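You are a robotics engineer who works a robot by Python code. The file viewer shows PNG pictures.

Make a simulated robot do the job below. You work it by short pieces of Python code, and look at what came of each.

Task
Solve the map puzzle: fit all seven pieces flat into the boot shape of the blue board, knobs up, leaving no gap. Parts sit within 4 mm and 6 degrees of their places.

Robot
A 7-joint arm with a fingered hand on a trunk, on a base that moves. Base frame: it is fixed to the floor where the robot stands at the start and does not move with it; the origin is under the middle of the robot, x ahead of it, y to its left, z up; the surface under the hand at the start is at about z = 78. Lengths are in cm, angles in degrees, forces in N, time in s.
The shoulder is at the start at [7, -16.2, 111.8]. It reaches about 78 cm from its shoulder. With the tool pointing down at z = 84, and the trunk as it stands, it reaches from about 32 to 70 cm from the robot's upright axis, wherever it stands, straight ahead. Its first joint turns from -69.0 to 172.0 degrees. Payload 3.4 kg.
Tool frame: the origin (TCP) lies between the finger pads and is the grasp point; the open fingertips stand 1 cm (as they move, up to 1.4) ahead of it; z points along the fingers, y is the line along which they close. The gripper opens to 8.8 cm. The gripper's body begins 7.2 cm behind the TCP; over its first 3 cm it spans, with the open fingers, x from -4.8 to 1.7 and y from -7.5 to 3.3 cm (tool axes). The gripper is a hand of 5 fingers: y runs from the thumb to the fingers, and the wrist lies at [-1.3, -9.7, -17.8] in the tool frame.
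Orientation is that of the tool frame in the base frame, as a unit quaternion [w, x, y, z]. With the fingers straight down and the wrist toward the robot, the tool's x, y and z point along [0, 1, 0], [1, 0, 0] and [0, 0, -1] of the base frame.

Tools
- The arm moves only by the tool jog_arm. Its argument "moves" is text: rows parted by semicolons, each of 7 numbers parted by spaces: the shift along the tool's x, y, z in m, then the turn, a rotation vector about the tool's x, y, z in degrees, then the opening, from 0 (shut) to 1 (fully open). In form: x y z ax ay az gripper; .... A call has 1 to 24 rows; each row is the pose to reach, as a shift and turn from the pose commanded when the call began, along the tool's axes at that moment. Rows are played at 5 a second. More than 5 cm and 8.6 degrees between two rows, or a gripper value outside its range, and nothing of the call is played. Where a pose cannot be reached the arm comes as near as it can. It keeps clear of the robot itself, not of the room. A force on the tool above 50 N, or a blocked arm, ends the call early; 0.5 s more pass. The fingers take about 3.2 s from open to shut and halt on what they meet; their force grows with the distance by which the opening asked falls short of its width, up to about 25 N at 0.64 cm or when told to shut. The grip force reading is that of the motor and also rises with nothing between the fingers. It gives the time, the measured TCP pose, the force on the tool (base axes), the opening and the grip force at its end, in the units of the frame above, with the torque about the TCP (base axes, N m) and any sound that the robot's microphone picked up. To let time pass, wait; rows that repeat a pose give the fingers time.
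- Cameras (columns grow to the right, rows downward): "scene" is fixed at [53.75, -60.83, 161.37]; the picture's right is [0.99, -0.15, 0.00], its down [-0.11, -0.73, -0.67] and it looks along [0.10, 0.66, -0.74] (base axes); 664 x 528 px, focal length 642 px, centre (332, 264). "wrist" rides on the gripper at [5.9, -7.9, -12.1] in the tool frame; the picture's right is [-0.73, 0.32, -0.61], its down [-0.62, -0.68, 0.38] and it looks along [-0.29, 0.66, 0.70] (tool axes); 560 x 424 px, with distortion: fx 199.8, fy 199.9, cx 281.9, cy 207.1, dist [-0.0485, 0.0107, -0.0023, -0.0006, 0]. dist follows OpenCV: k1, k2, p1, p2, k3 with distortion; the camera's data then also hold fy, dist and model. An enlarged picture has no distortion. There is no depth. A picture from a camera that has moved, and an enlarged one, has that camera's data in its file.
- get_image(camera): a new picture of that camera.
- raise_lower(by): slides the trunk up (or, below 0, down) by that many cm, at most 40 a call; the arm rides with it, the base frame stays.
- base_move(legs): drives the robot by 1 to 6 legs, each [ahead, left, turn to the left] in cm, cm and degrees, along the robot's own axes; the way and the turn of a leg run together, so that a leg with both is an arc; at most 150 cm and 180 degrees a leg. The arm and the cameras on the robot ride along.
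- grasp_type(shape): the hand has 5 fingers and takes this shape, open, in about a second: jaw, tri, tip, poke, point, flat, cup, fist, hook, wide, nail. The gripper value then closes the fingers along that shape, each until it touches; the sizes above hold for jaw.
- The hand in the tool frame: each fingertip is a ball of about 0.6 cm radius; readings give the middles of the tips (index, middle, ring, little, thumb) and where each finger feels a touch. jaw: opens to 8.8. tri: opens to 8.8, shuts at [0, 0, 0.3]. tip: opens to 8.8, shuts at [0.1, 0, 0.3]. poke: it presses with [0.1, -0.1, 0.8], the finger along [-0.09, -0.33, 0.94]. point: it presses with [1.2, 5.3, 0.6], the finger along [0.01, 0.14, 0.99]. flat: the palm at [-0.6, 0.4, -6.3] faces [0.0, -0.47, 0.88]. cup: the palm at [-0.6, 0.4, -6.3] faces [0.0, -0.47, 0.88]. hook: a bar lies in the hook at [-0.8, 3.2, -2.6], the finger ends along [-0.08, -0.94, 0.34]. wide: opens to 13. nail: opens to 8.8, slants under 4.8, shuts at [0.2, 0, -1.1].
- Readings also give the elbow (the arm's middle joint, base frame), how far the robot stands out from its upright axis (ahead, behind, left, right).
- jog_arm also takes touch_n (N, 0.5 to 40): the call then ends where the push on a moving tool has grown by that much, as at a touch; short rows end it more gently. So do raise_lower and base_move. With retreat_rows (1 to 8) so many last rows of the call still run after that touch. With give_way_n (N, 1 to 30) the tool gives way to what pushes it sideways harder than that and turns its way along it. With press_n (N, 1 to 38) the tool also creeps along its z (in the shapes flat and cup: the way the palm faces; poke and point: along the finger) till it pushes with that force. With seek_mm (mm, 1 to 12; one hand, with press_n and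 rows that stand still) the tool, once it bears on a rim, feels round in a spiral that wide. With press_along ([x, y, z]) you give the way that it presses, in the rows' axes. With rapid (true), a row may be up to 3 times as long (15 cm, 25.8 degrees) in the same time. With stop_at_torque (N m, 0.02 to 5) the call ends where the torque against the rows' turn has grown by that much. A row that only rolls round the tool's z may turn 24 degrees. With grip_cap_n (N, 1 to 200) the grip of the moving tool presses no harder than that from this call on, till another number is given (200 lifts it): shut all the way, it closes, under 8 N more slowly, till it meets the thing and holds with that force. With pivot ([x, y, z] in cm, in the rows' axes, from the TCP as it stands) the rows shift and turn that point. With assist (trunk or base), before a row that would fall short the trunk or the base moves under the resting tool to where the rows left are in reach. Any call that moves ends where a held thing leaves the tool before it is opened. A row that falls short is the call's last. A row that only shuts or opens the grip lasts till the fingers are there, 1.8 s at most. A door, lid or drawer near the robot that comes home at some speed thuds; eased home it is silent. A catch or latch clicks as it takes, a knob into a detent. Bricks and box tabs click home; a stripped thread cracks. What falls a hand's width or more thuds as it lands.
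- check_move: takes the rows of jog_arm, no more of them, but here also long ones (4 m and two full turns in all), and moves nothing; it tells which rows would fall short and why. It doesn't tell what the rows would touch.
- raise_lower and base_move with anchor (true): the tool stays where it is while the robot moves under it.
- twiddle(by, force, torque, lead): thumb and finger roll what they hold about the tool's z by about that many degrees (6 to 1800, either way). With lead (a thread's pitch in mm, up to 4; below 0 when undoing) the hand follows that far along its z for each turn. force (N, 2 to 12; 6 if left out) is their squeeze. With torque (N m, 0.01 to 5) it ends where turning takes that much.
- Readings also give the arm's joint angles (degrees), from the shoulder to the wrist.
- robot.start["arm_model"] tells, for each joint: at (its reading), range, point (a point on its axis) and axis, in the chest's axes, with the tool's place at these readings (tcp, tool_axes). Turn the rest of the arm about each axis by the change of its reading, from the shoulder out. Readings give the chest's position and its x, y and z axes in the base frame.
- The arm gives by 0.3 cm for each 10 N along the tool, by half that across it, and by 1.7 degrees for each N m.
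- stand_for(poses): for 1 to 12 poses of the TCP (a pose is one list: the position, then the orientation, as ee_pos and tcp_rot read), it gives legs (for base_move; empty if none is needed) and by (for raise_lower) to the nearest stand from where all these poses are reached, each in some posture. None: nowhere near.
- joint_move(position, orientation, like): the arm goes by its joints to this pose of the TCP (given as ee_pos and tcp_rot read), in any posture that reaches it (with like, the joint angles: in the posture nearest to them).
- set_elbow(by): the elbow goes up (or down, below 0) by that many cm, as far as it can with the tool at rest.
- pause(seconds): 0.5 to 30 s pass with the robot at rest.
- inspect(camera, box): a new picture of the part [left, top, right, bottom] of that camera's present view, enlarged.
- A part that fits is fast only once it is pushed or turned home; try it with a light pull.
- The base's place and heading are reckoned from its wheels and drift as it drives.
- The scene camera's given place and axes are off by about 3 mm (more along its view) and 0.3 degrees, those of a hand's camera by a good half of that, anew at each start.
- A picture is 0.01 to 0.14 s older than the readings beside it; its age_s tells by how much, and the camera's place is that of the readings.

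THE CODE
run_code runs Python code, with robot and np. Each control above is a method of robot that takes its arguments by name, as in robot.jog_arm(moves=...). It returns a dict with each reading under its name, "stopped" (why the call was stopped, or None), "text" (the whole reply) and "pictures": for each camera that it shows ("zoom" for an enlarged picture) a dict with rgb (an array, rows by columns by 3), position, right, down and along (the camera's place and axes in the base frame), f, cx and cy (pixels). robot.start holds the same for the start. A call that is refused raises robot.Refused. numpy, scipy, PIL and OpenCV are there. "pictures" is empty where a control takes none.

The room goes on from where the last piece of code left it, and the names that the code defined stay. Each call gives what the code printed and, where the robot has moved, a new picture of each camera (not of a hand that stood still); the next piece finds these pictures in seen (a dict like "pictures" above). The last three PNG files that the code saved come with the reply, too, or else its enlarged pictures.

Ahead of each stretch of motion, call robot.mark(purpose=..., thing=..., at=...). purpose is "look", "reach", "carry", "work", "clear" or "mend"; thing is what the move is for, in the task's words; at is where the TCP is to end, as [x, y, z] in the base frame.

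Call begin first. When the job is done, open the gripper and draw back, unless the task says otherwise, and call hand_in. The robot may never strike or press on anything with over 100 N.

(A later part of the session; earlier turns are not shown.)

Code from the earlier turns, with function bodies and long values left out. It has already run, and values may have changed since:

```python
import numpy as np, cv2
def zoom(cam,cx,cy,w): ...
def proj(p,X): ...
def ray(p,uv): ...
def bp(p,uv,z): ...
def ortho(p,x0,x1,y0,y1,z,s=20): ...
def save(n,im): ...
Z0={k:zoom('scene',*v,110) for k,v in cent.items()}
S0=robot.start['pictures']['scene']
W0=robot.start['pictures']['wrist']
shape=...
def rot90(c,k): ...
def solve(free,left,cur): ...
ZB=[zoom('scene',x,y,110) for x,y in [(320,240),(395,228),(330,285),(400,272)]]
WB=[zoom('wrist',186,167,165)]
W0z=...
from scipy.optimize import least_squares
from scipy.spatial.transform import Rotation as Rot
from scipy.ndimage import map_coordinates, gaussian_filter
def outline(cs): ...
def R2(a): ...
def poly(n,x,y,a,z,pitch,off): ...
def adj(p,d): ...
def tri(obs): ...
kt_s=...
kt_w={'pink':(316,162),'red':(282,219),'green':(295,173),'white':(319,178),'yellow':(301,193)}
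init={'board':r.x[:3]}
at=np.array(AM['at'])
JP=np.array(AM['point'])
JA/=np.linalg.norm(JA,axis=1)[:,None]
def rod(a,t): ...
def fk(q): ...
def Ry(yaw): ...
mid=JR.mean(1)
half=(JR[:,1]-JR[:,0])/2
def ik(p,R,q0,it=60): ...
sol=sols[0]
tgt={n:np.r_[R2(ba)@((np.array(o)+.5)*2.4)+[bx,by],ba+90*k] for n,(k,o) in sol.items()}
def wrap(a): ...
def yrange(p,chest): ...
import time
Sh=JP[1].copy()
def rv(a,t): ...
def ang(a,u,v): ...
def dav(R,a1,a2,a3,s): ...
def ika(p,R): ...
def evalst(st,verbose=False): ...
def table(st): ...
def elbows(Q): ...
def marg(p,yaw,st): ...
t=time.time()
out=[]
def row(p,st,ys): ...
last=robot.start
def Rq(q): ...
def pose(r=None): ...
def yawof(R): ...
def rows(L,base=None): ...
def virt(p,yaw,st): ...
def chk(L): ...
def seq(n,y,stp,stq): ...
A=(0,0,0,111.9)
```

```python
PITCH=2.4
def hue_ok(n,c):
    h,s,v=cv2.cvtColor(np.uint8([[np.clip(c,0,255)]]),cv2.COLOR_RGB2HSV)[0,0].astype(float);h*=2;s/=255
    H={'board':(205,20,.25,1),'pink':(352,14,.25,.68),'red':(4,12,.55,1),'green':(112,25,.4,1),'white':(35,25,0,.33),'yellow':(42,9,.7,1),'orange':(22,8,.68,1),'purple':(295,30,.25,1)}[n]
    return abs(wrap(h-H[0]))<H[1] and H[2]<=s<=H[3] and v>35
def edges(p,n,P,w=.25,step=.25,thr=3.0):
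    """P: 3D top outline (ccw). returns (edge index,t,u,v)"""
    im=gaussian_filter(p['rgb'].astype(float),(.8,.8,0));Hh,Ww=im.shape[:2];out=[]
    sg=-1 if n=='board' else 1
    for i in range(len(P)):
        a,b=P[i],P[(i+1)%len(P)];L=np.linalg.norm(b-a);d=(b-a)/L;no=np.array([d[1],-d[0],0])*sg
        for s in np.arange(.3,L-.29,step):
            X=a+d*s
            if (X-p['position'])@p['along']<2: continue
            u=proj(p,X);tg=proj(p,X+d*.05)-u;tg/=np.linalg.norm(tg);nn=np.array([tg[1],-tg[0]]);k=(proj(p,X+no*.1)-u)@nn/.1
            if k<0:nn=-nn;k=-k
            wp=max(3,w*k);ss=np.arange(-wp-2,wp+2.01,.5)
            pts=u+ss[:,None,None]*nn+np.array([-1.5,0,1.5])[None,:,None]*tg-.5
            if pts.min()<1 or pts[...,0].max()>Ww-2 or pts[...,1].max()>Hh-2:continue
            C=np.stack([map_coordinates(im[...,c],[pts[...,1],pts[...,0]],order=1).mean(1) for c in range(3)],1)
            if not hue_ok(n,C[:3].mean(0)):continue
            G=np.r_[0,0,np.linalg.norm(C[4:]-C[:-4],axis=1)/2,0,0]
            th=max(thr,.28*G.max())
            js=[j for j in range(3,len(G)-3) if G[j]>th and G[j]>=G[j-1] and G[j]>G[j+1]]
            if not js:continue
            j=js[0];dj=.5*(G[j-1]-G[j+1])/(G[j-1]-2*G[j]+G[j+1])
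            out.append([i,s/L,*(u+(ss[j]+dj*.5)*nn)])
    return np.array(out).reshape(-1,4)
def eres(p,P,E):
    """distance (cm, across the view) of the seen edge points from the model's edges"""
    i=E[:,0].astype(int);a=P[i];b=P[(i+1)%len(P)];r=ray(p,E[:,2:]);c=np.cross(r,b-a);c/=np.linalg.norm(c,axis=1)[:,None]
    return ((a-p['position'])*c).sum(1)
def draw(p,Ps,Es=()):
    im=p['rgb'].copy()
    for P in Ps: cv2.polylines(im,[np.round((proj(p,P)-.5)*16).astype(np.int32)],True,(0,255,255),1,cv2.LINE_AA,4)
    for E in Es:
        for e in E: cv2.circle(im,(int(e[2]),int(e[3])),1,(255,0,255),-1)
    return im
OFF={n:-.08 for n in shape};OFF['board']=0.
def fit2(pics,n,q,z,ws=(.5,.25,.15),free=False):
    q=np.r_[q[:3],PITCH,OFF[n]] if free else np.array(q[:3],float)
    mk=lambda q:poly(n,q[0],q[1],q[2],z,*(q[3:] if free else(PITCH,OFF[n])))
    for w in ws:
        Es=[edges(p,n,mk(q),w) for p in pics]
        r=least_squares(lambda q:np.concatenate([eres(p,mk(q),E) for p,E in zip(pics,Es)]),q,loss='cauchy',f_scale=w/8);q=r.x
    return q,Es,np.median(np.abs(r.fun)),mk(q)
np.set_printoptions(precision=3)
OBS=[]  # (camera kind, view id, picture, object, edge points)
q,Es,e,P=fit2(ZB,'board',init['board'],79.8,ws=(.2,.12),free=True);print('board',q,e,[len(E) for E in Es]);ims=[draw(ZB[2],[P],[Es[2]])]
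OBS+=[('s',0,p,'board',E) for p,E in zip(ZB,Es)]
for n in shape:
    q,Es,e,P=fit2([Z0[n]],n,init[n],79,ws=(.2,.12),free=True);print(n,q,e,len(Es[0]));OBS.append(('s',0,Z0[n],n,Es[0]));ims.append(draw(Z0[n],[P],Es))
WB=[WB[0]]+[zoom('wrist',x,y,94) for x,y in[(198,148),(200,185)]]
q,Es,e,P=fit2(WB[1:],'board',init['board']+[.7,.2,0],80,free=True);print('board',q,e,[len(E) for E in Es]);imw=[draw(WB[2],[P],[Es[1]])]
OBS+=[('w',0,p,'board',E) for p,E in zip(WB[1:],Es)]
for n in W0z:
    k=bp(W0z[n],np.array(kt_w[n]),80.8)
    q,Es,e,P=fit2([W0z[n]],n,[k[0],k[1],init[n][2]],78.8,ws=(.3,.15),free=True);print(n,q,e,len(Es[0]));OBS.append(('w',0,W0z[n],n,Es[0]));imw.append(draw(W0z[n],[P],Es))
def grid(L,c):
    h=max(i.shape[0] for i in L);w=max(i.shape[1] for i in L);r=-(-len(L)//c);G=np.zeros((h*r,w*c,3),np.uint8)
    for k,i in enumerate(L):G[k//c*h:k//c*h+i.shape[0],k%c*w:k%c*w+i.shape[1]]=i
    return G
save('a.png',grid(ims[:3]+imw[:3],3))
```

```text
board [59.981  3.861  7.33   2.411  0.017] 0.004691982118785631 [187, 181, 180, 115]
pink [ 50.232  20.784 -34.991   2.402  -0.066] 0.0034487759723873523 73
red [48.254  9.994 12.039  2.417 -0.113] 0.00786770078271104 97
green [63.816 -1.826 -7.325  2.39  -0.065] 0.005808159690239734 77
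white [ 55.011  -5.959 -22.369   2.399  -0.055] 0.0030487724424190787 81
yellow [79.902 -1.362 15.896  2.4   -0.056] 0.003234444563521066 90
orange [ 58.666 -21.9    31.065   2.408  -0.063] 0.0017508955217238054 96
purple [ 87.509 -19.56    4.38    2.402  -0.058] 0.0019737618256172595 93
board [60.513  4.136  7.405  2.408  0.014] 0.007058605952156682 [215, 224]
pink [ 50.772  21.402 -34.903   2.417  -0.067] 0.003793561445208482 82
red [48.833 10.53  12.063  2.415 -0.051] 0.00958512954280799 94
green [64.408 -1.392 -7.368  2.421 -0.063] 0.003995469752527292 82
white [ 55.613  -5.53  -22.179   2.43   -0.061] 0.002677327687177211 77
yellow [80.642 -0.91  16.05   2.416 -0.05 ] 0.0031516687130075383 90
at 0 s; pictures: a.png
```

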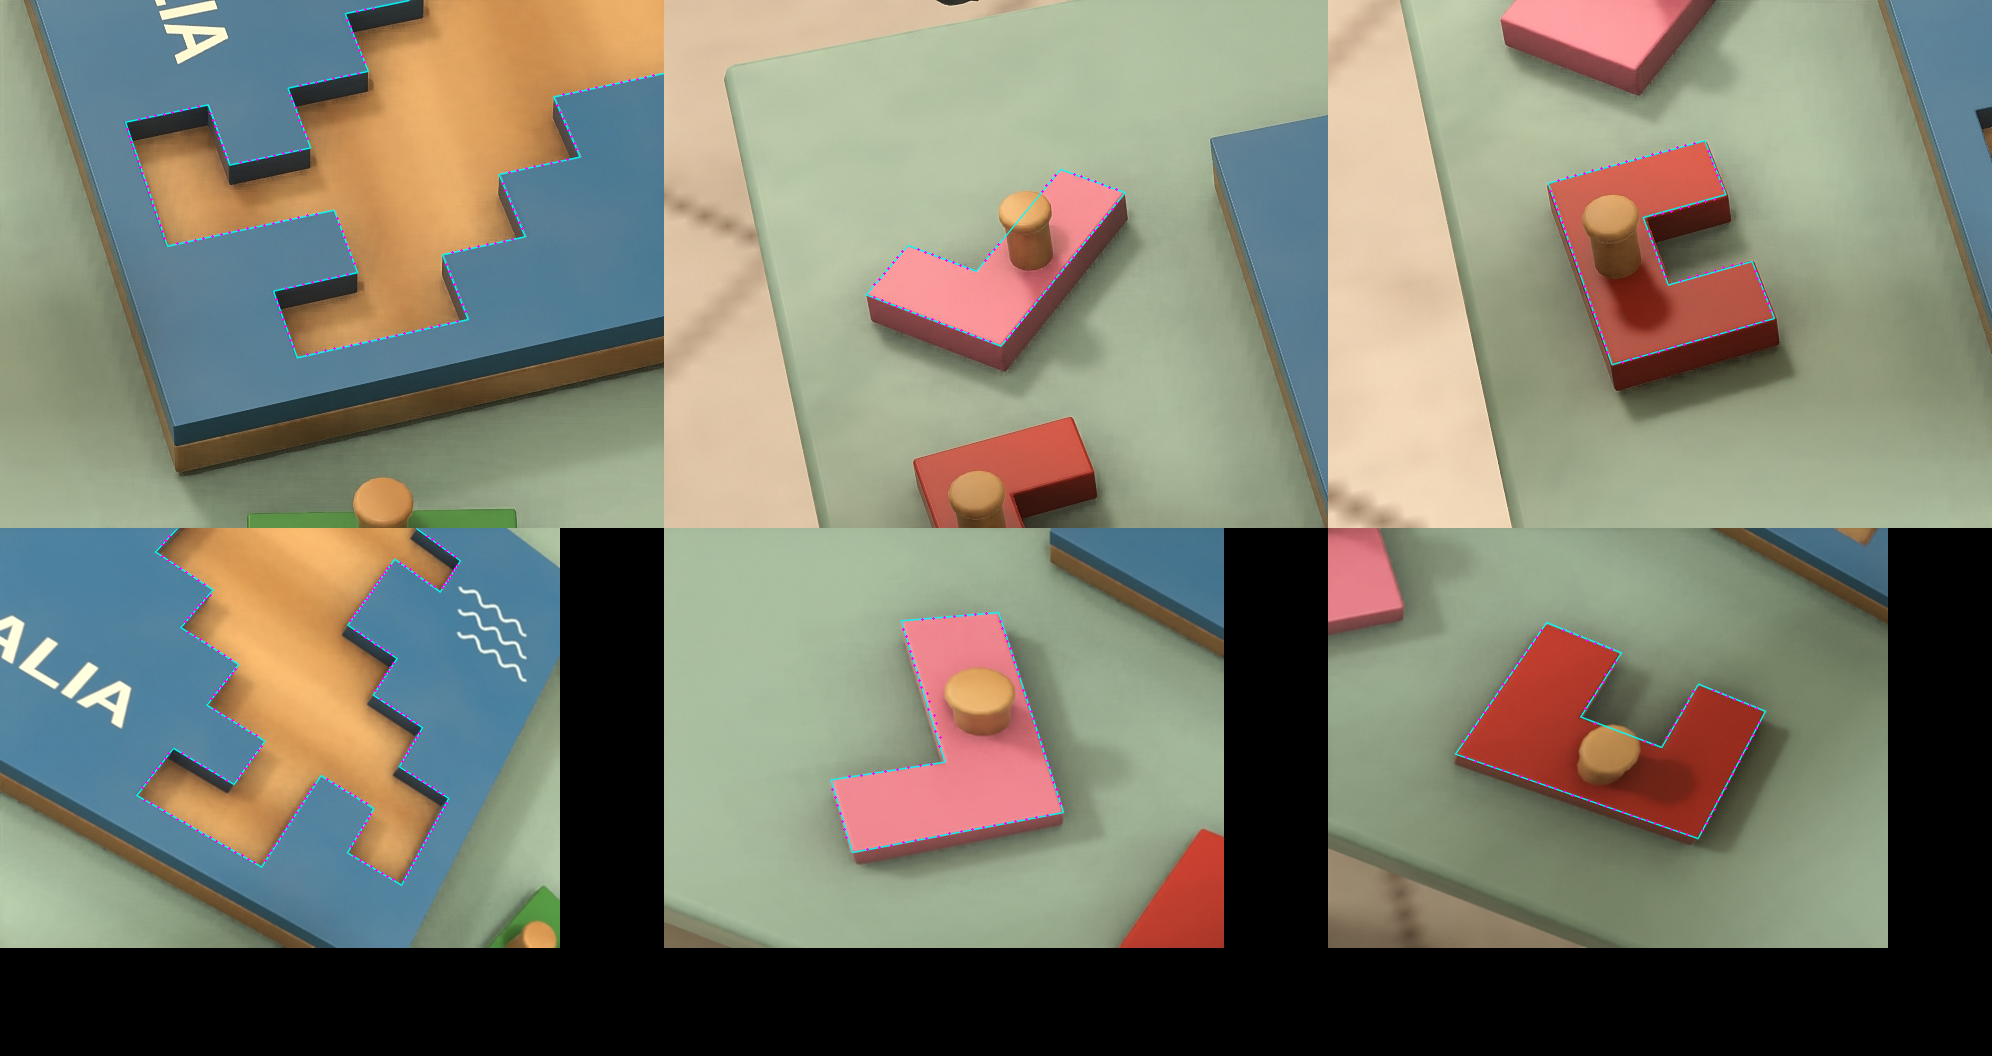

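```python
OFF={n:-.06 for n in shape};OFF['board']=.015
est={n:np.array(v,float)+[.5,.4,0] for n,v in init.items()}
CAL={'s':np.zeros(6),'w':np.zeros(6),'zb':80.,'zp':79.,'pitch':2.4}
def bundle(OBS,verbose=True):
    global PITCH
    names=sorted({o[3] for o in OBS});views=sorted({o[1] for o in OBS if o[0]=='w'})
    x0=np.r_[CAL['s'],CAL['w'],CAL['zb'],CAL['zp'],CAL['pitch'],np.concatenate([est[n] for n in names]),np.zeros(6*len(views))]
    k=15+3*len(names)
    def f(x):
        R=[x[:6]/[.3,.3,.5,.3,.3,.3],x[6:12]/[.17,.17,.25,.17,.17,.17],[(x[14]-2.4)/.01],(x[k:].reshape(-1,6)/[.03,.03,.03,.08,.08,.08]).ravel()]
        for c,v,p,n,E in OBS:
            d=x[:6] if c=='s' else x[6:12]+x[k+6*views.index(v):][:6]
            q=x[15+3*names.index(n):][:3];m=n.split('_')[0]
            e=eres(adj(p,d),poly(m,*q,x[12] if m=='board' else x[13],x[14],OFF[m]),E)/.03
            R.append(e/np.sqrt(1+e*e))
        return np.concatenate(R)
    r=least_squares(f,x0,x_scale=.1) ;x=r.x
    sd=np.sqrt(np.diag(np.linalg.inv(r.jac.T@r.jac)))
    CAL.update(s=x[:6],w=x[6:12],zb=x[12],zp=x[13],pitch=x[14]);PITCH=x[14]
    for i,n in enumerate(names): est[n]=x[15+3*i:][:3]
    if verbose:
        print(CAL,'sd',sd[:18],'med',np.median(np.abs(r.fun))*.03)
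        for n in names:print(n,est[n])
        print(x[k:].reshape(-1,6))
# rough start for the scene camera's error
r=least_squares(lambda d:np.r_[np.concatenate([eres(adj(p,d),poly(n,*est[n],80.1 if n=='board' else 79.1,2.4,OFF[n]),E) for c,v,p,n,E in OBS if c=='s']),d*.5],np.zeros(6));CAL['s']=r.x
est.update(board=np.array([60.45,4.15,7.4]),pink=np.array([50.68,21.3,-34.9]),red=np.array([48.75,10.51,12.06]),green=np.array([64.22,-1.33,-7.3]),white=np.array([55.48,-5.43,-22.2]),yellow=np.array([80.33,-.85,16]));CAL.update(zb=80.1,zp=79.1)
t=time.time();bundle(OBS);print(time.time()-t)
def hgt(p,xy,uv):
    r=least_squares(lambda z:proj(p,[xy[0],xy[1],z[0]])-np.array(uv),[80]);return r.x[0],r.fun
for n in shape: print(n,hgt(adj(Z0[n],CAL['s']),est[n],kt_s[n]))
p=adj(Z0['green'],CAL['s']);X=bp(p,np.array([383,345.]),CAL['zp']);print('bottom',hgt(p,X,(383,369)))
dist=(np.r_[est['green'][:2],80]-p['position'])@p['along'];print('cap',60*dist/p['f'],'stem',49*dist/p['f'])
p=adj(ZB[2],CAL['s']);X=bp(p,np.array([229,165.]),CAL['zb']);print('floor',hgt(p,X,(230,185)));X=bp(p,np.array([174,426.]),CAL['zb']);print('table',hgt(p,X,(178,472)))
```

```text
{'s': array([ 0.158, -0.196,  0.474,  0.167,  0.059,  0.072]), 'w': array([ 0.034,  0.089, -0.04 ,  0.006, -0.105,  0.157]), 'zb': np.float64(80.18214388430484), 'zp': np.float64(79.08365105010667), 'pitch': np.float64(2.402034572537583)} sd [0.213 0.183 0.289 0.024 0.096 0.105 0.163 0.153 0.203 0.102 0.088 0.109 0.229 0.231 0.008 0.185 0.17  0.141] med 0.003399079572010997
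board [60.309  4.203  7.26 ]
green [64.112 -1.266 -7.439]
orange [ 58.974 -21.326  30.968]
pink [ 50.627  21.4   -35.023]
purple [ 87.76  -19.029   4.246]
red [48.675 10.594 11.925]
white [ 55.359  -5.379 -22.4  ]
yellow [80.216 -0.819 15.808]
[[ 0.001  0.003 -0.001  0.001 -0.023  0.035]]
1.5405335426330566
pink (np.float64(81.09012491672257), array([-0.236,  0.034]))
red (np.float64(81.0953204508006), array([ 0.083, -0.014]))
green (np.float64(81.09071930448434), array([0.799, 0.01 ]))
white (np.float64(81.09081160057926), array([-0.66 ,  0.063]))
yellow (np.float64(81.07550238147681), array([0.929, 0.185]))
orange (np.float64(81.12896652204444), array([ 0.25 , -0.005]))
purple (np.float64(81.09220640160463), array([1.743, 0.76 ]))
bottom (np.float64(78.00001996050536), array([-0.698, -0.02 ]))
cap 1.5646861205549583 stem 1.2778269984532158
floor (np.float64(79.33038505493039), array([-0.333,  0.011]))
table (np.float64(78.16564120658647), array([-1.549,  0.082]))
at 0 s; pictures: none, as the robot has not moved
```

```python
from scipy.spatial.transform import Slerp
G=1.0
def show(r):
    print('stop',r['stopped'],'t',r['time'],'pos',r['ee_pos'],'yaw %.2f'%yawof(Rq(r['tcp_rot'])),'z',Rq(r['tcp_rot'])[:,2],'F',r['contact_force'],'M',r['moment'],'w',r['gripper_width'],'gf',r['grip_force'])
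    print('   tips',r['fingertips'],'q',r['joint angles'],{k:v for k,v in r.items() if k not in robot.start})
def jog(L,**kw):
    global last,G
    last=robot.jog_arm(moves=rows(L),**kw);G=L[-1][2];show(last);return last
def bez(C,t):
    C=[np.array(c,float) for c in C]
    while len(C)>1:C=[a*(1-t)+b*t for a,b in zip(C,C[1:])]
    return C[0]
def sm(t): t=np.clip(t,0,1);return t*t*(3-2*t)
def trap(t,a=.2):
    t=np.clip(t,0,1);v=1/(1-a)
    return v*t*t/(2*a) if t<a else (1-v*(1-t)**2/(2*a) if t>1-a else v*(t-a/2))
def path(ctrl,R1,g,n,r0=0,r1=1):
    p0,R0=pose();S=Slerp([0,1],Rot.from_matrix([R0,R1]));L=[]
    for i in range(1,n+1):
        t=i/n;u=trap((t-r0)/(r1-r0));L.append((bez([p0]+ctrl,trap(t,.3)),S(u).as_matrix(),G+(g-G)*u))
    return L
k=est['red']
robot.mark(purpose='reach',thing='red piece',at=[k[0],k[1],80.5])
last=robot.grasp_type(shape='tri');show(last)
jog(path([[k[0],k[1],95],[k[0],k[1],84]],Ry(-30),.42,16))
```

```text
stop None t 0.9 pos [45.5, 2.04, 108.91] yaw 0.16 z [-0.001  0.001 -1.   ] F [0.5, 0.4, 0.1] M [-0.02, -0.01, -0.03] w 8.62 gf 0.1
   tips [[0.68, 4.95, 0.22], [-0.74, 4.98, 0.31], [-2.16, -0.66, -4.18], [-3.14, -0.71, -4.73], [-0.04, -4.99, 0.03]] q [145.9, 13.9, -123.6, 112.4, 98.0, -57.0, 90.7] {}
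stop None t 5.3 pos [48.93, 10.49, 84.26] yaw -29.84 z [-0.003  0.001 -1.   ] F [0.4, 0.0, -0.3] M [-0.01, -0.02, -0.01] w 3.56 gf 0.1
   tips [[0.61, 2.42, 0.37], [-0.81, 2.38, 0.33], [-2.11, -0.6, -4.65], [-3.1, -0.64, -5.16], [0.01, -2.48, 0.3]] q [98.9, -10.2, -121.0, 85.5, 71.1, -80.6, 131.0] {"joints allow a turn about the tool's z of": [30.0, -90.0]}
at 5 s; pictures: scene, wrist
```

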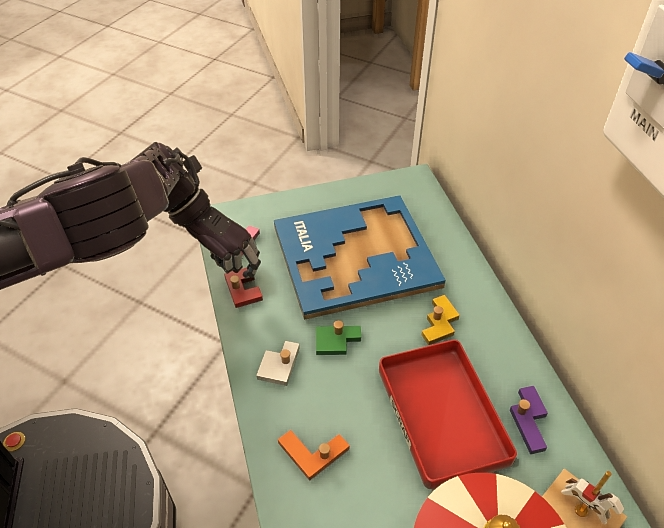

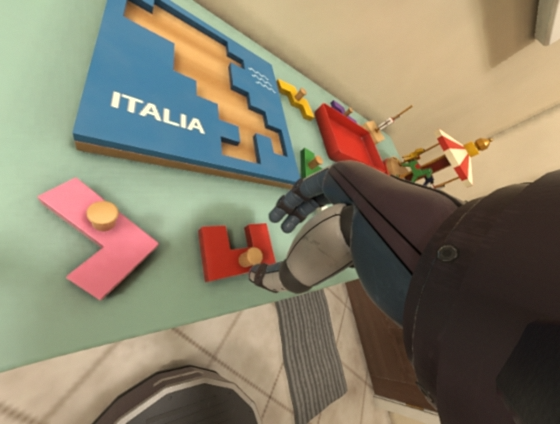

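```python
print(last['text'])
r=robot.get_image(camera='wrist');print(r['text'],r.keys());Wp=r['pictures']['wrist']
p0,R0=pose(robot.start);CAMp=R0.T@(W0['position']-p0);CAMR=R0.T@np.stack([W0['right'],W0['down'],W0['along']],1)
def tcp_from(p):
    R=np.stack([p['right'],p['down'],p['along']],1)@CAMR.T;U,_,Vt=np.linalg.svd(R);R=U@Vt;return p['position']-R@CAMp,R
print(CAMp,tcp_from(Wp),tcp_from(last['pictures']['wrist']) if last['pictures'] else None)
def zoom_on(cam,P,full=None,pad=8):
    full=full or robot.get_image(camera=cam)['pictures'][cam];Hh,Ww=full['rgb'].shape[:2]
    uv=proj(adj(full,CAL[cam[0]]),P);uv=np.clip(uv,0,[Ww,Hh]);lo,hi=uv.min(0)-pad,uv.max(0)+pad
    w=min(Ww,max(hi[0]-lo[0],(hi[1]-lo[1])*Ww/Hh,Ww/6));h=w*Hh/Ww;c=np.clip((lo+hi)/2,[w/2,h/2],[Ww-w/2,Hh-h/2])
    return zoom(cam,c[0],c[1],w)
def PP(n,q=None,z=None):
    q=est[n] if q is None else q
    return poly(n,*q,z if z is not None else CAL['zb' if n=='board' else 'zp'],PITCH,OFF[n])
ims=[]
for n in['red','pink','board','yellow']:
    z=zoom_on('wrist',PP(n),Wp);a=adj(z,CAL['w'])
    q,Es,e,P=fit2([a],n,est[n],PP(n)[0,2],ws=(.35,.2,.12));print(n,q,q-est[n],e,len(Es[0]));ims.append(draw(a,[P],Es));OBS.append(('w',1,z,n,Es[0]))
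bundle(OBS)
p,R=tcp_from(Wp);tips=p+np.array(last['fingertips'])@R.T
for cam in['scene','wrist']:
    z=zoom_on(cam,np.vstack([tips[[0,1,4]],PP('red')]));a=adj(z,CAL[cam[0]]);im=draw(a,[PP('red')])
    for T in tips[[0,1,4]]:
        u=proj(a,T);cv2.circle(im,(int(u[0]),int(u[1])),int(.6*a['f']/((T-a['position'])@a['along'])),(255,255,0),1)
    ims.append(im)
save('a.png',grid(ims,3))
```

```text
time: 5.3
ee_pos: [48.93, 10.49, 84.26]
tcp_rot: [-0.001, 0.865, 0.501, -0.001]
contact_force: [0.4, 0.0, -0.3]
moment: [-0.01, -0.02, -0.01]
gripper_width: 3.56
grip_force: 0.1
shape: tri
fingertips: [[0.61, 2.42, 0.37], [-0.81, 2.38, 0.33], [-2.11, -0.6, -4.65], [-3.1, -0.64, -5.16], [0.01, -2.48, 0.3]]
joint angles: [98.9, -10.2, -121.0, 85.5, 71.1, -80.6, 131.0]
elbow: [37.03, -8.32, 115.03]
joints allow a turn about the tool's z of: [30.0, -90.0]
trunk travel left (down, up): [-60.5, 33.5]
robot x, y, heading: [0.04, -0.37, 0.1]
stands out: [53.6, 26.1, 26.1, 26.1]
chest position: [0.15, 0.04, 111.86]
chest axes: [[1.0, 0.0, -0.001], [0.0, 1.0, 0.0003], [0.001, -0.0003, 1.0]]
taken dict_keys(['stopped', 'text', 'taken', 'pictures'])
[  5.956  -7.643 -12.013] (array([48.617, 10.732, 84.216]), array([[ 0.496,  0.868, -0.001],
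       [ 0.868, -0.496,  0.003],
       [ 0.002, -0.002, -1.   ]])) None
red [48.537 10.58  12.124] [-0.138 -0.014  0.2  ] 0.012328736660858652 85
pink [ 50.541  21.445 -35.206] [-0.086  0.046 -0.183] 0.006142168781970048 76
board [60.229  4.184  7.216] [-0.081 -0.02  -0.044] 0.0050496927131225 314
yellow [80.146 -0.852 15.792] [-0.071 -0.033 -0.015] 0.010048810681968945 90
{'s': array([ 0.158, -0.36 ,  0.747,  0.17 ,  0.046,  0.057]), 'w': array([-0.061, -0.044, -0.028,  0.066, -0.148,  0.134]), 'zb': np.float64(80.25397005217056), 'zp': np.float64(79.15319715372553), 'pitch': np.float64(2.397226923464522)} sd [0.161 0.139 0.191 0.023 0.088 0.096 0.126 0.106 0.144 0.09  0.072 0.097 0.182 0.182 0.004 0.083 0.079 0.129] med 0.003795462112603015
board [60.321  4.381  7.282]
green [64.118 -1.075 -7.411]
orange [ 58.998 -21.097  30.988]
pink [ 50.656  21.546 -35.047]
purple [ 87.726 -18.794   4.265]
red [48.699 10.754 12.044]
white [ 55.383  -5.183 -22.38 ]
yellow [80.193 -0.62  15.845]
[[-0.002  0.004 -0.015 -0.045  0.001  0.052]
 [ 0.    -0.005  0.015  0.059 -0.033 -0.022]]
at 5 s; pictures: a.png
```

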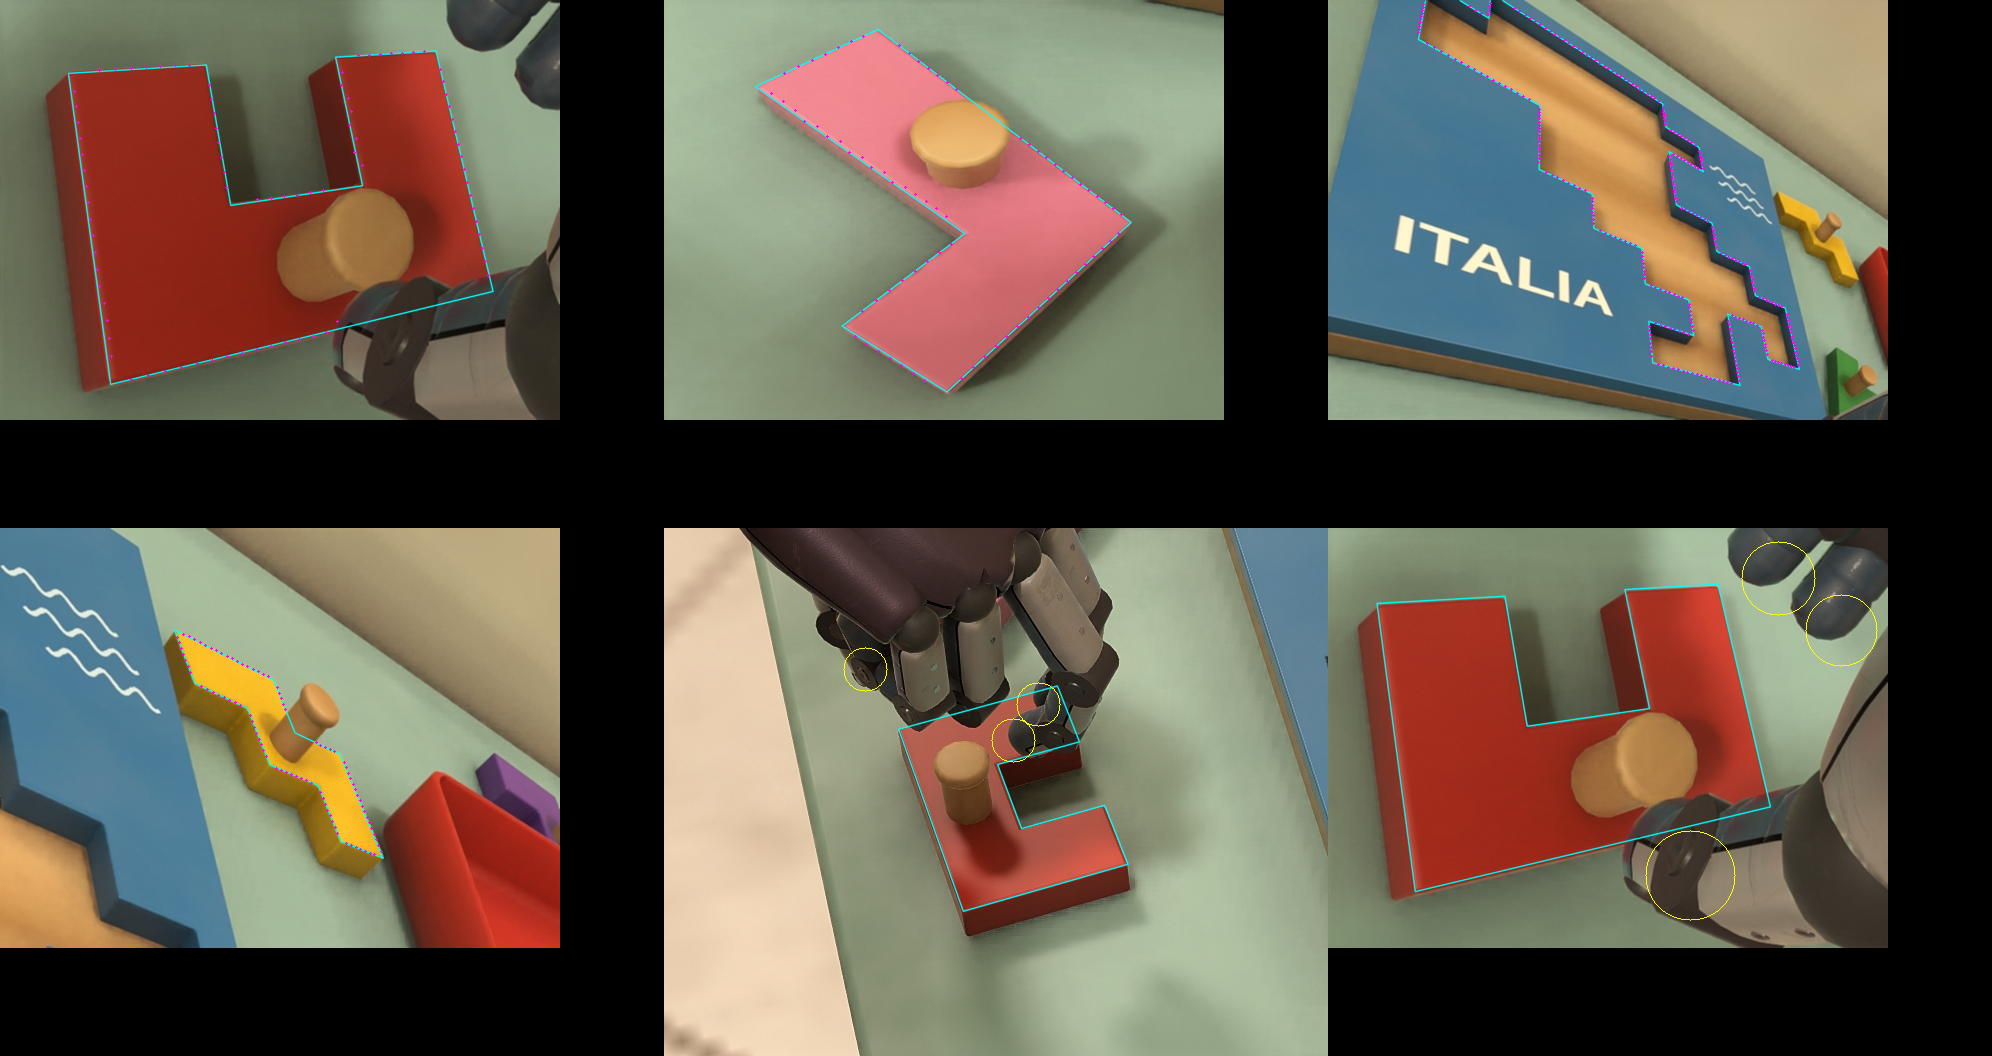

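```python
import inspect as _i
CAMp=np.array([5.9,-7.9,-12.1])
def bundle(OBS,verbose=True):
    global PITCH,VC
    names=sorted({o[3] for o in OBS});views=sorted({o[1] for o in OBS if o[0]=='w'})
    x0=np.r_[CAL['s'],CAL['w'],CAL['zb'],CAL['zp'],CAL['pitch'],np.concatenate([est[n] for n in names]),np.zeros(6*len(views))]
    k=15+3*len(names)
    def f(x):
        R=[x[:6]/[.3,.3,.5,.3,.3,.3],x[6:12]/[.17,.17,.25,.17,.17,.17],[(x[14]-2.4)/.002],(x[k:].reshape(-1,6)/[.1,.1,.1,.12,.12,.12]).ravel()]
        for c,v,p,n,E in OBS:
            d=x[:6] if c=='s' else x[6:12]+x[k+6*views.index(v):][:6]
            q=x[15+3*names.index(n):][:3];m=n.split('_')[0]
            e=eres(adj(p,d),poly(m,*q,x[12] if m=='board' else x[13],x[14],OFF[m]),E)/.03
            R.append(e/np.sqrt(1+e*e))
        return np.concatenate(R)
    r=least_squares(f,x0,x_scale=.1) ;x=r.x
    CAL.update(s=x[:6],w=x[6:12],zb=x[12],zp=x[13],pitch=x[14]);PITCH=x[14]
    for i,n in enumerate(names): est[n]=x[15+3*i:][:3]
    VC={v:x[6:12]+x[k+6*i:][:6] for i,v in enumerate(views)}
    if verbose:
        print(CAL,'med',np.median(np.abs(r.fun))*.03);print({n:est[n] for n in names});print(x[k:].reshape(-1,6))
bundle(OBS)
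print(robot.check_move(moves='0 0 0 0 0 0 0.42')['text']);p,R=pose();print(p+np.array(last['fingertips'])@R.T)
print(tcp_from(W0)[0],tcp_from(Wp)[0],tcp_from(seen['wrist'])[0])
def tcp_true(p,d): return tcp_from(adj(p,d-CAL['w']))
p,R=tcp_true(Wp,VC[1]);print(p,yawof(R));tips=p+np.array(last['fingertips'])@R.T
ims=[]
for cam in['scene','wrist']:
    z=zoom_on(cam,tips[[0,1,4]],pad=22);a=adj(z,CAL['s'] if cam=='scene' else VC[1]);im=cv2.resize(a['rgb'],None,fx=1.5,fy=1.5)
    im=(255*(im/255.)**.6).astype(np.uint8)
    for T in tips[[0,1,4]]:
        u=proj(a,T)*1.5;cv2.circle(im,(int(u[0]),int(u[1])),int(1.5*.6*a['f']/((T-a['position'])@a['along'])),(255,255,0),1)
    ims.append(im)
save('a.png',grid(ims,2))
print('carousel top',tri([(S0,(503,524)),(Wp,(484,143))]))
```

```text
{'s': array([ 0.118, -0.247,  0.554,  0.166,  0.066,  0.081]), 'w': array([ 0.012,  0.034, -0.006,  0.044, -0.12 ,  0.136]), 'zb': np.float64(80.21994442013403), 'zp': np.float64(79.11851067800751), 'pitch': np.float64(2.4000317438890892)} med 0.0038166700521139155
{'board': array([60.29 ,  4.246,  7.249]), 'green': array([64.088, -1.219, -7.444]), 'orange': array([ 58.951, -21.261,  30.956]), 'pink': array([ 50.622,  21.436, -35.08 ]), 'purple': array([ 87.715, -18.972,   4.234]), 'red': array([48.658, 10.634, 12.01 ]), 'white': array([ 55.341,  -5.327, -22.413]), 'yellow': array([80.183, -0.773, 15.815])}
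[[-0.003  0.03  -0.052 -0.044 -0.01   0.07 ]
 [ 0.007 -0.018  0.051  0.066 -0.05  -0.002]]
every row is in reach
fingertips at the last pose, as now bent (base frame): [[51.2, 10.0, 83.8], [50.5, 8.7, 83.8], [47.2, 9.1, 88.7], [46.6, 8.3, 89.2], [46.6, 11.9, 83.7]]
[[51.332  9.815 83.883]
 [50.59   8.603 83.924]
 [47.372  8.955 88.913]
 [46.846  8.116 89.424]
 [46.783 11.733 83.967]]
[ 45.777   2.087 108.843] [48.867 10.654 84.129] [48.867 10.654 84.129]
[48.922 10.635 84.101] -29.700408202379133
carousel top (array([ 73.386, -40.909,  99.37 ]), array([0.141, 0.141]))
at 5 s; pictures: scene, wrist, a.png
```

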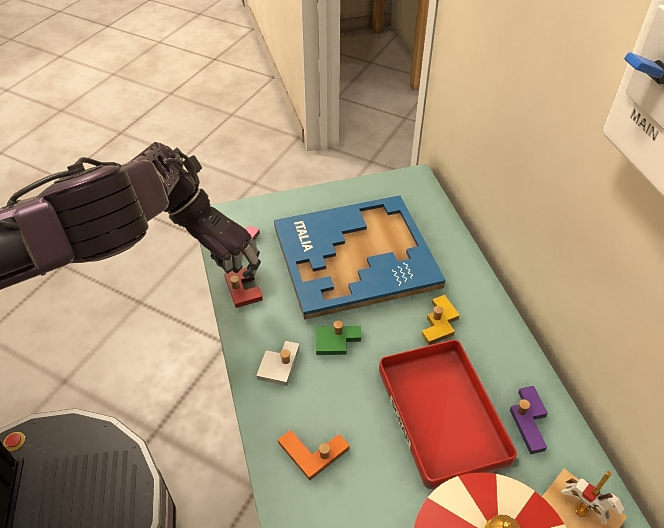

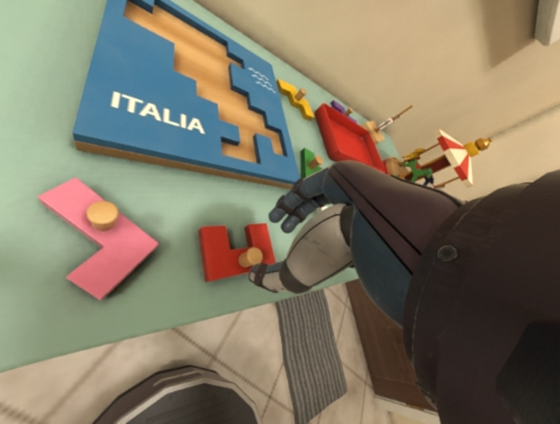

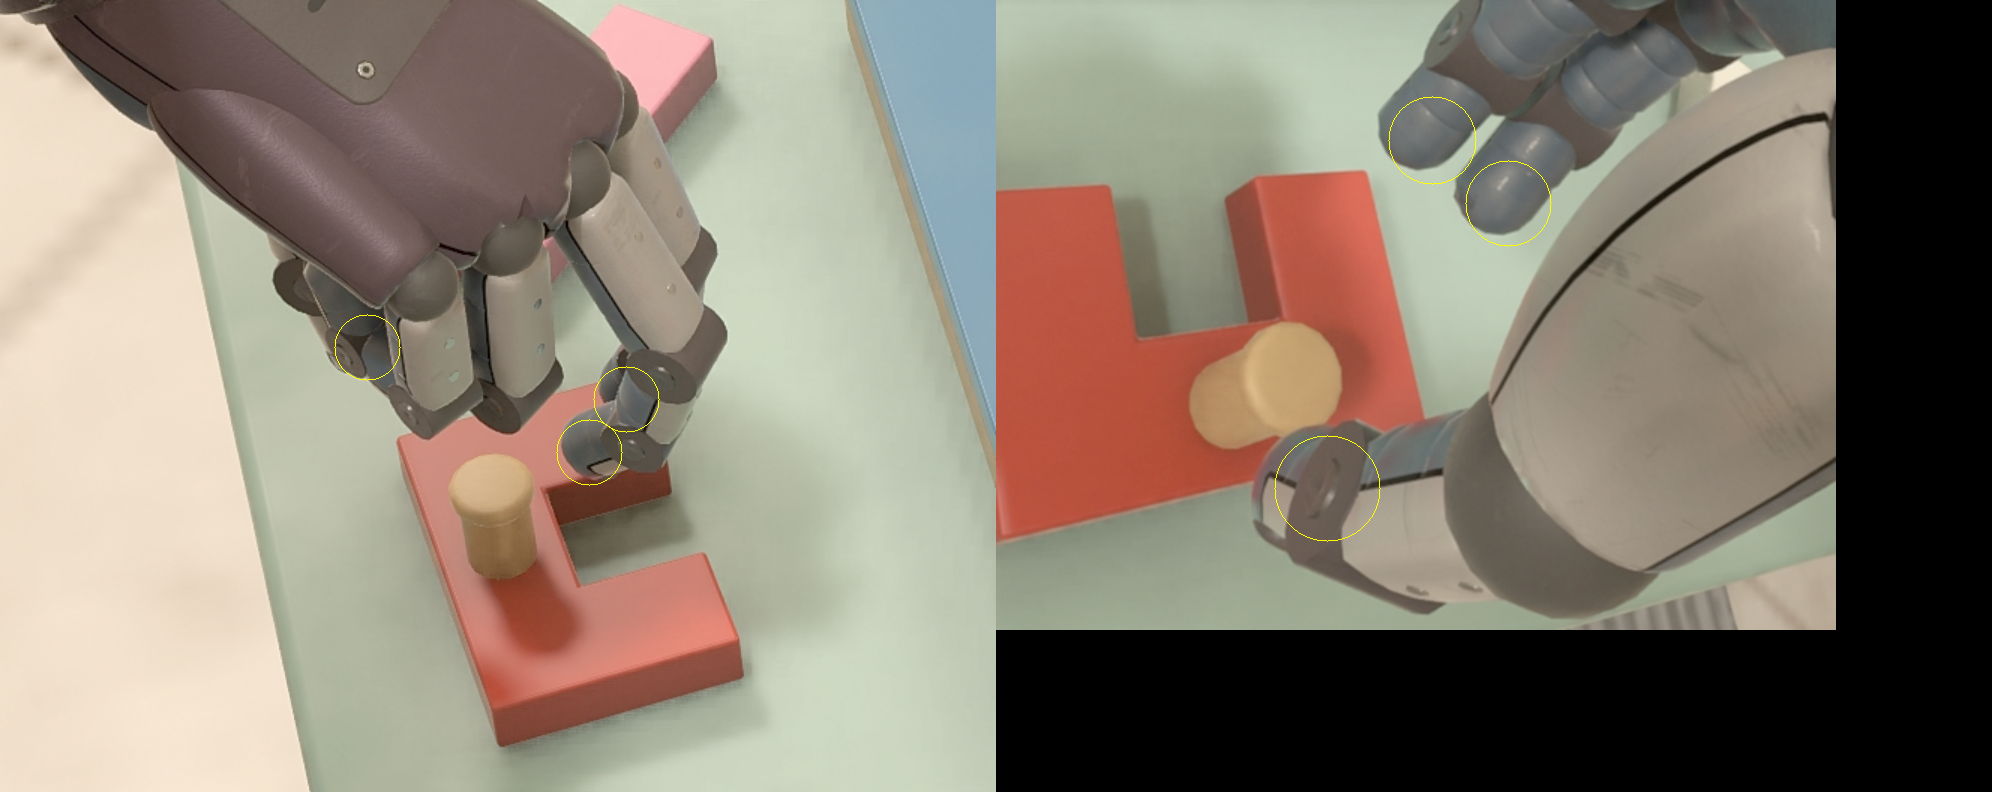

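```python
def upd():
    global Wp,CUR
    Wp=robot.get_image(camera='wrist')['pictures']['wrist'];CUR=tcp_from(Wp)
def pose(r=None):
    if r is not None: return np.array(r['ee_pos'],float),Rq(r['tcp_rot'])
    return CUR
def jog(L,**kw):
    global last,G
    last=robot.jog_arm(moves=rows(L),**kw);G=L[-1][2];show(last);upd();print('   cam tcp',CUR[0],'yaw %.2f'%yawof(CUR[1]),CUR[1][:,2],'err',CUR[0]-L[-1][0]);return last
upd()
KN=np.array([0,.1,0])
R=Ry(-30);g=np.r_[est['red'][:2],80.4]-R@KN-[.04,0,0]
L=path([g+[0,0,1.5],g],R,.36,5)+[(g,R,0),(g,R,0)]
jog(L,grip_cap_n=8)
print(last['text'])
def look(n,q=None,z=None,extra=()):
    ims=[];P=PP(n,q,z)
    for cam in['scene','wrist']:
        zz=zoom_on(cam,np.vstack([P,CUR[0]]),pad=14);ims.append(draw(adj(zz,CAL[cam[0]]),[P,*extra]))
    save('a.png',grid(ims,2))
look('red')
```

```text
stop None t 8.8 pos [48.57, 10.73, 80.25] yaw -30.25 z [ 0.006  0.001 -1.   ] F [0.6, -0.1, -0.3] M [-0.02, 0.0, -0.02] w 0.4 gf 5.8
   tips [[0.71, 0.68, 0.32], [-0.75, 1.08, 0.44], [-2.02, -0.55, -5.1], [-3.07, -0.75, -5.66], [-0.04, -0.91, 0.29]] q [92.5, -11.3, -122.8, 82.6, 65.9, -80.6, 133.2] {'mean force': [0.08, 0.04, -0.24], 'touch': [[0.44, 0.54, 0.38], [-0.48, 0.63, 0.41], None, None, [-0.01, -0.56, 0.24]], "joints allow a turn about the tool's z of": [20.0, -100.0]}
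   cam tcp [48.574 10.692 80.342] yaw -30.16 [ 0.008  0.001 -1.   ] err [ 0.042  0.008 -0.058]
time: 8.8
ee_pos: [48.57, 10.73, 80.25]
tcp_rot: [0.001, 0.867, 0.498, 0.003]
contact_force: [0.6, -0.1, -0.3]
mean force: [0.08, 0.04, -0.24]
moment: [-0.02, 0.0, -0.02]
gripper_width: 0.4
grip_force: 5.8
shape: tri
fingertips: [[0.71, 0.68, 0.32], [-0.75, 1.08, 0.44], [-2.02, -0.55, -5.1], [-3.07, -0.75, -5.66], [-0.04, -0.91, 0.29]]
touch: [[0.44, 0.54, 0.38], [-0.48, 0.63, 0.41], -, -, [-0.01, -0.56, 0.24]]
joint angles: [92.5, -11.3, -122.8, 82.6, 65.9, -80.6, 133.2]
elbow: [36.96, -7.81, 111.8]
joints allow a turn about the tool's z of: [20.0, -100.0]
trunk travel left (down, up): [-60.5, 33.5]
robot x, y, heading: [0.04, -0.37, 0.1]
stands out: [52.2, 26.1, 26.1, 26.1]
chest position: [0.03, 0.0, 112.1]
chest axes: [[1.0, 0.0, -0.001], [0.0, 1.0, 0.0003], [0.001, -0.0003, 1.0]]
at 9 s; pictures: scene, wrist, a.png
```

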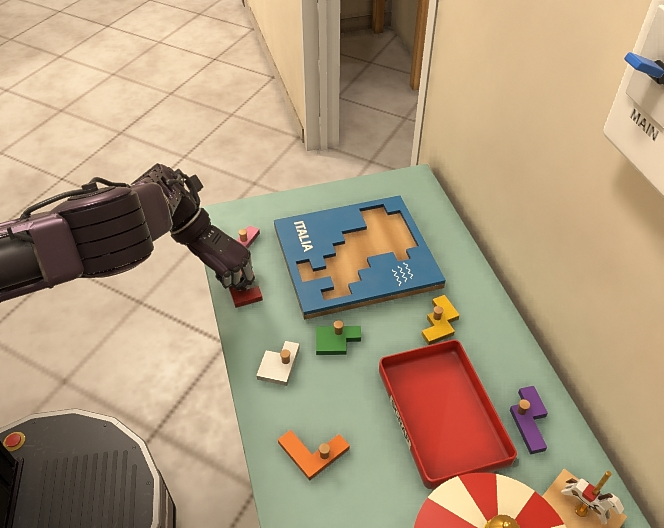

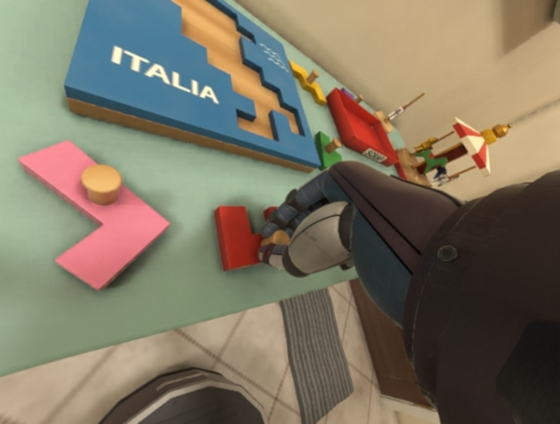

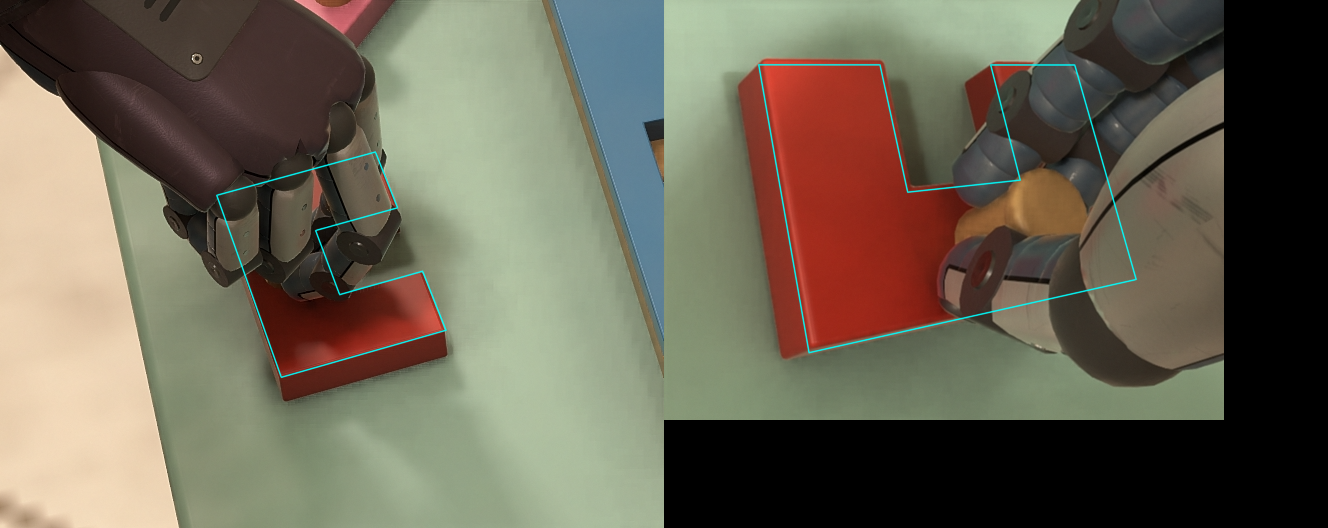

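```python
def Rz(a): return Rot.from_euler('z',a,degrees=True).as_matrix()
def target(n):
    k,o=sol[n];b=est['board'];return np.r_[R2(b[2])@((np.array(o)+.5)*PITCH)+b[:2],b[2]+90*k]
def inhand(n):
    global HP,HR
    HP=CUR[1].T@(np.r_[est[n][:2],CAL['zp']]-CUR[0]);HR=CUR[1].T@Rz(est[n][2])
def tcp_for(n,ztop):
    q=target(n);R=Rz(q[2])@HR.T;return np.r_[q[:2],ztop]-R@HP,R
inhand('red');print(HP)
p,R=tcp_for('red',CAL['zb']+1+.6);print(p,yawof(R))
L=path([CUR[0]+[0,0,4],CUR[0]+[0,0,7],p+[0,0,4],p],R,0,18,.12,1)
print(np.array([np.r_[l[0],yawof(l[1])] for l in L]))
c=robot.check_move(moves=rows(L))['text'];print(c)
if c.startswith('every'):
    robot.mark(purpose='carry',thing='red piece',at=[float(p[0]),float(p[1]),float(p[2]-1.4)])
    jog(L);look('red',target('red'),CAL['zb']+1.6,[PP('board')])
```

```text
[-0.014  0.094  1.224]
[63.039 10.573 83.044] 55.07613981975767
[[ 48.574  10.692  80.46  -30.163]
 [ 48.575  10.692  80.807 -30.163]
 [ 48.59   10.692  81.372 -29.414]
 [ 48.659  10.691  82.126 -26.569]
 [ 48.883  10.689  83.024 -21.6  ]
 [ 49.409  10.685  83.965 -14.988]
 [ 50.285  10.678  84.764  -8.261]
 [ 51.521  10.668  85.386  -1.535]
 [ 53.094  10.655  85.812   5.192]
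 [ 54.937  10.64   86.024  11.919]
 [ 56.942  10.623  86.007  18.645]
 [ 58.961  10.607  85.749  25.372]
 [ 60.778  10.592  85.246  32.098]
 [ 62.019  10.582  84.621  38.825]
 [ 62.692  10.576  84.005  45.521]
 [ 62.967  10.574  83.495  50.83 ]
 [ 63.035  10.573  83.16   54.014]
 [ 63.039  10.573  83.044  55.076]]
every row is in reach
fingertips at the last pose, as now bent (base frame): [[62.8, 11.5, 82.7], [64.1, 10.9, 82.5], [64.3, 8.8, 88.0], [65.0, 8.2, 88.5], [62.4, 9.8, 82.6]]
stop stopped in row 18: the held thing left the tool; the commanded pose is now the measured one t 12.7 pos [62.96, 10.58, 82.94] yaw 54.36 z [-0.011  0.006 -1.   ] F [0.0, 0.7, 0.3] M [0.01, -0.01, -0.01] w 0.0 gf 4.1
   tips [[0.79, 0.34, 0.44], [-0.74, 0.24, 0.39], [-2.05, -0.61, -4.87], [-2.98, -0.69, -5.47], [-0.09, -0.36, 0.21]] q [79.8, -1.1, -95.8, 39.3, 100.0, -43.2, -19.3] {"joints allow a turn about the tool's z of": [80.0, 0.0], 'stopped in row 18': 'the held thing left the tool; the commanded pose is now the measured one'}
   cam tcp [62.982 10.612 82.953] yaw 54.62 [-0.012  0.007 -1.   ] err [-0.057  0.038 -0.091]
at 13 s; pictures: scene, wrist, a.png
```

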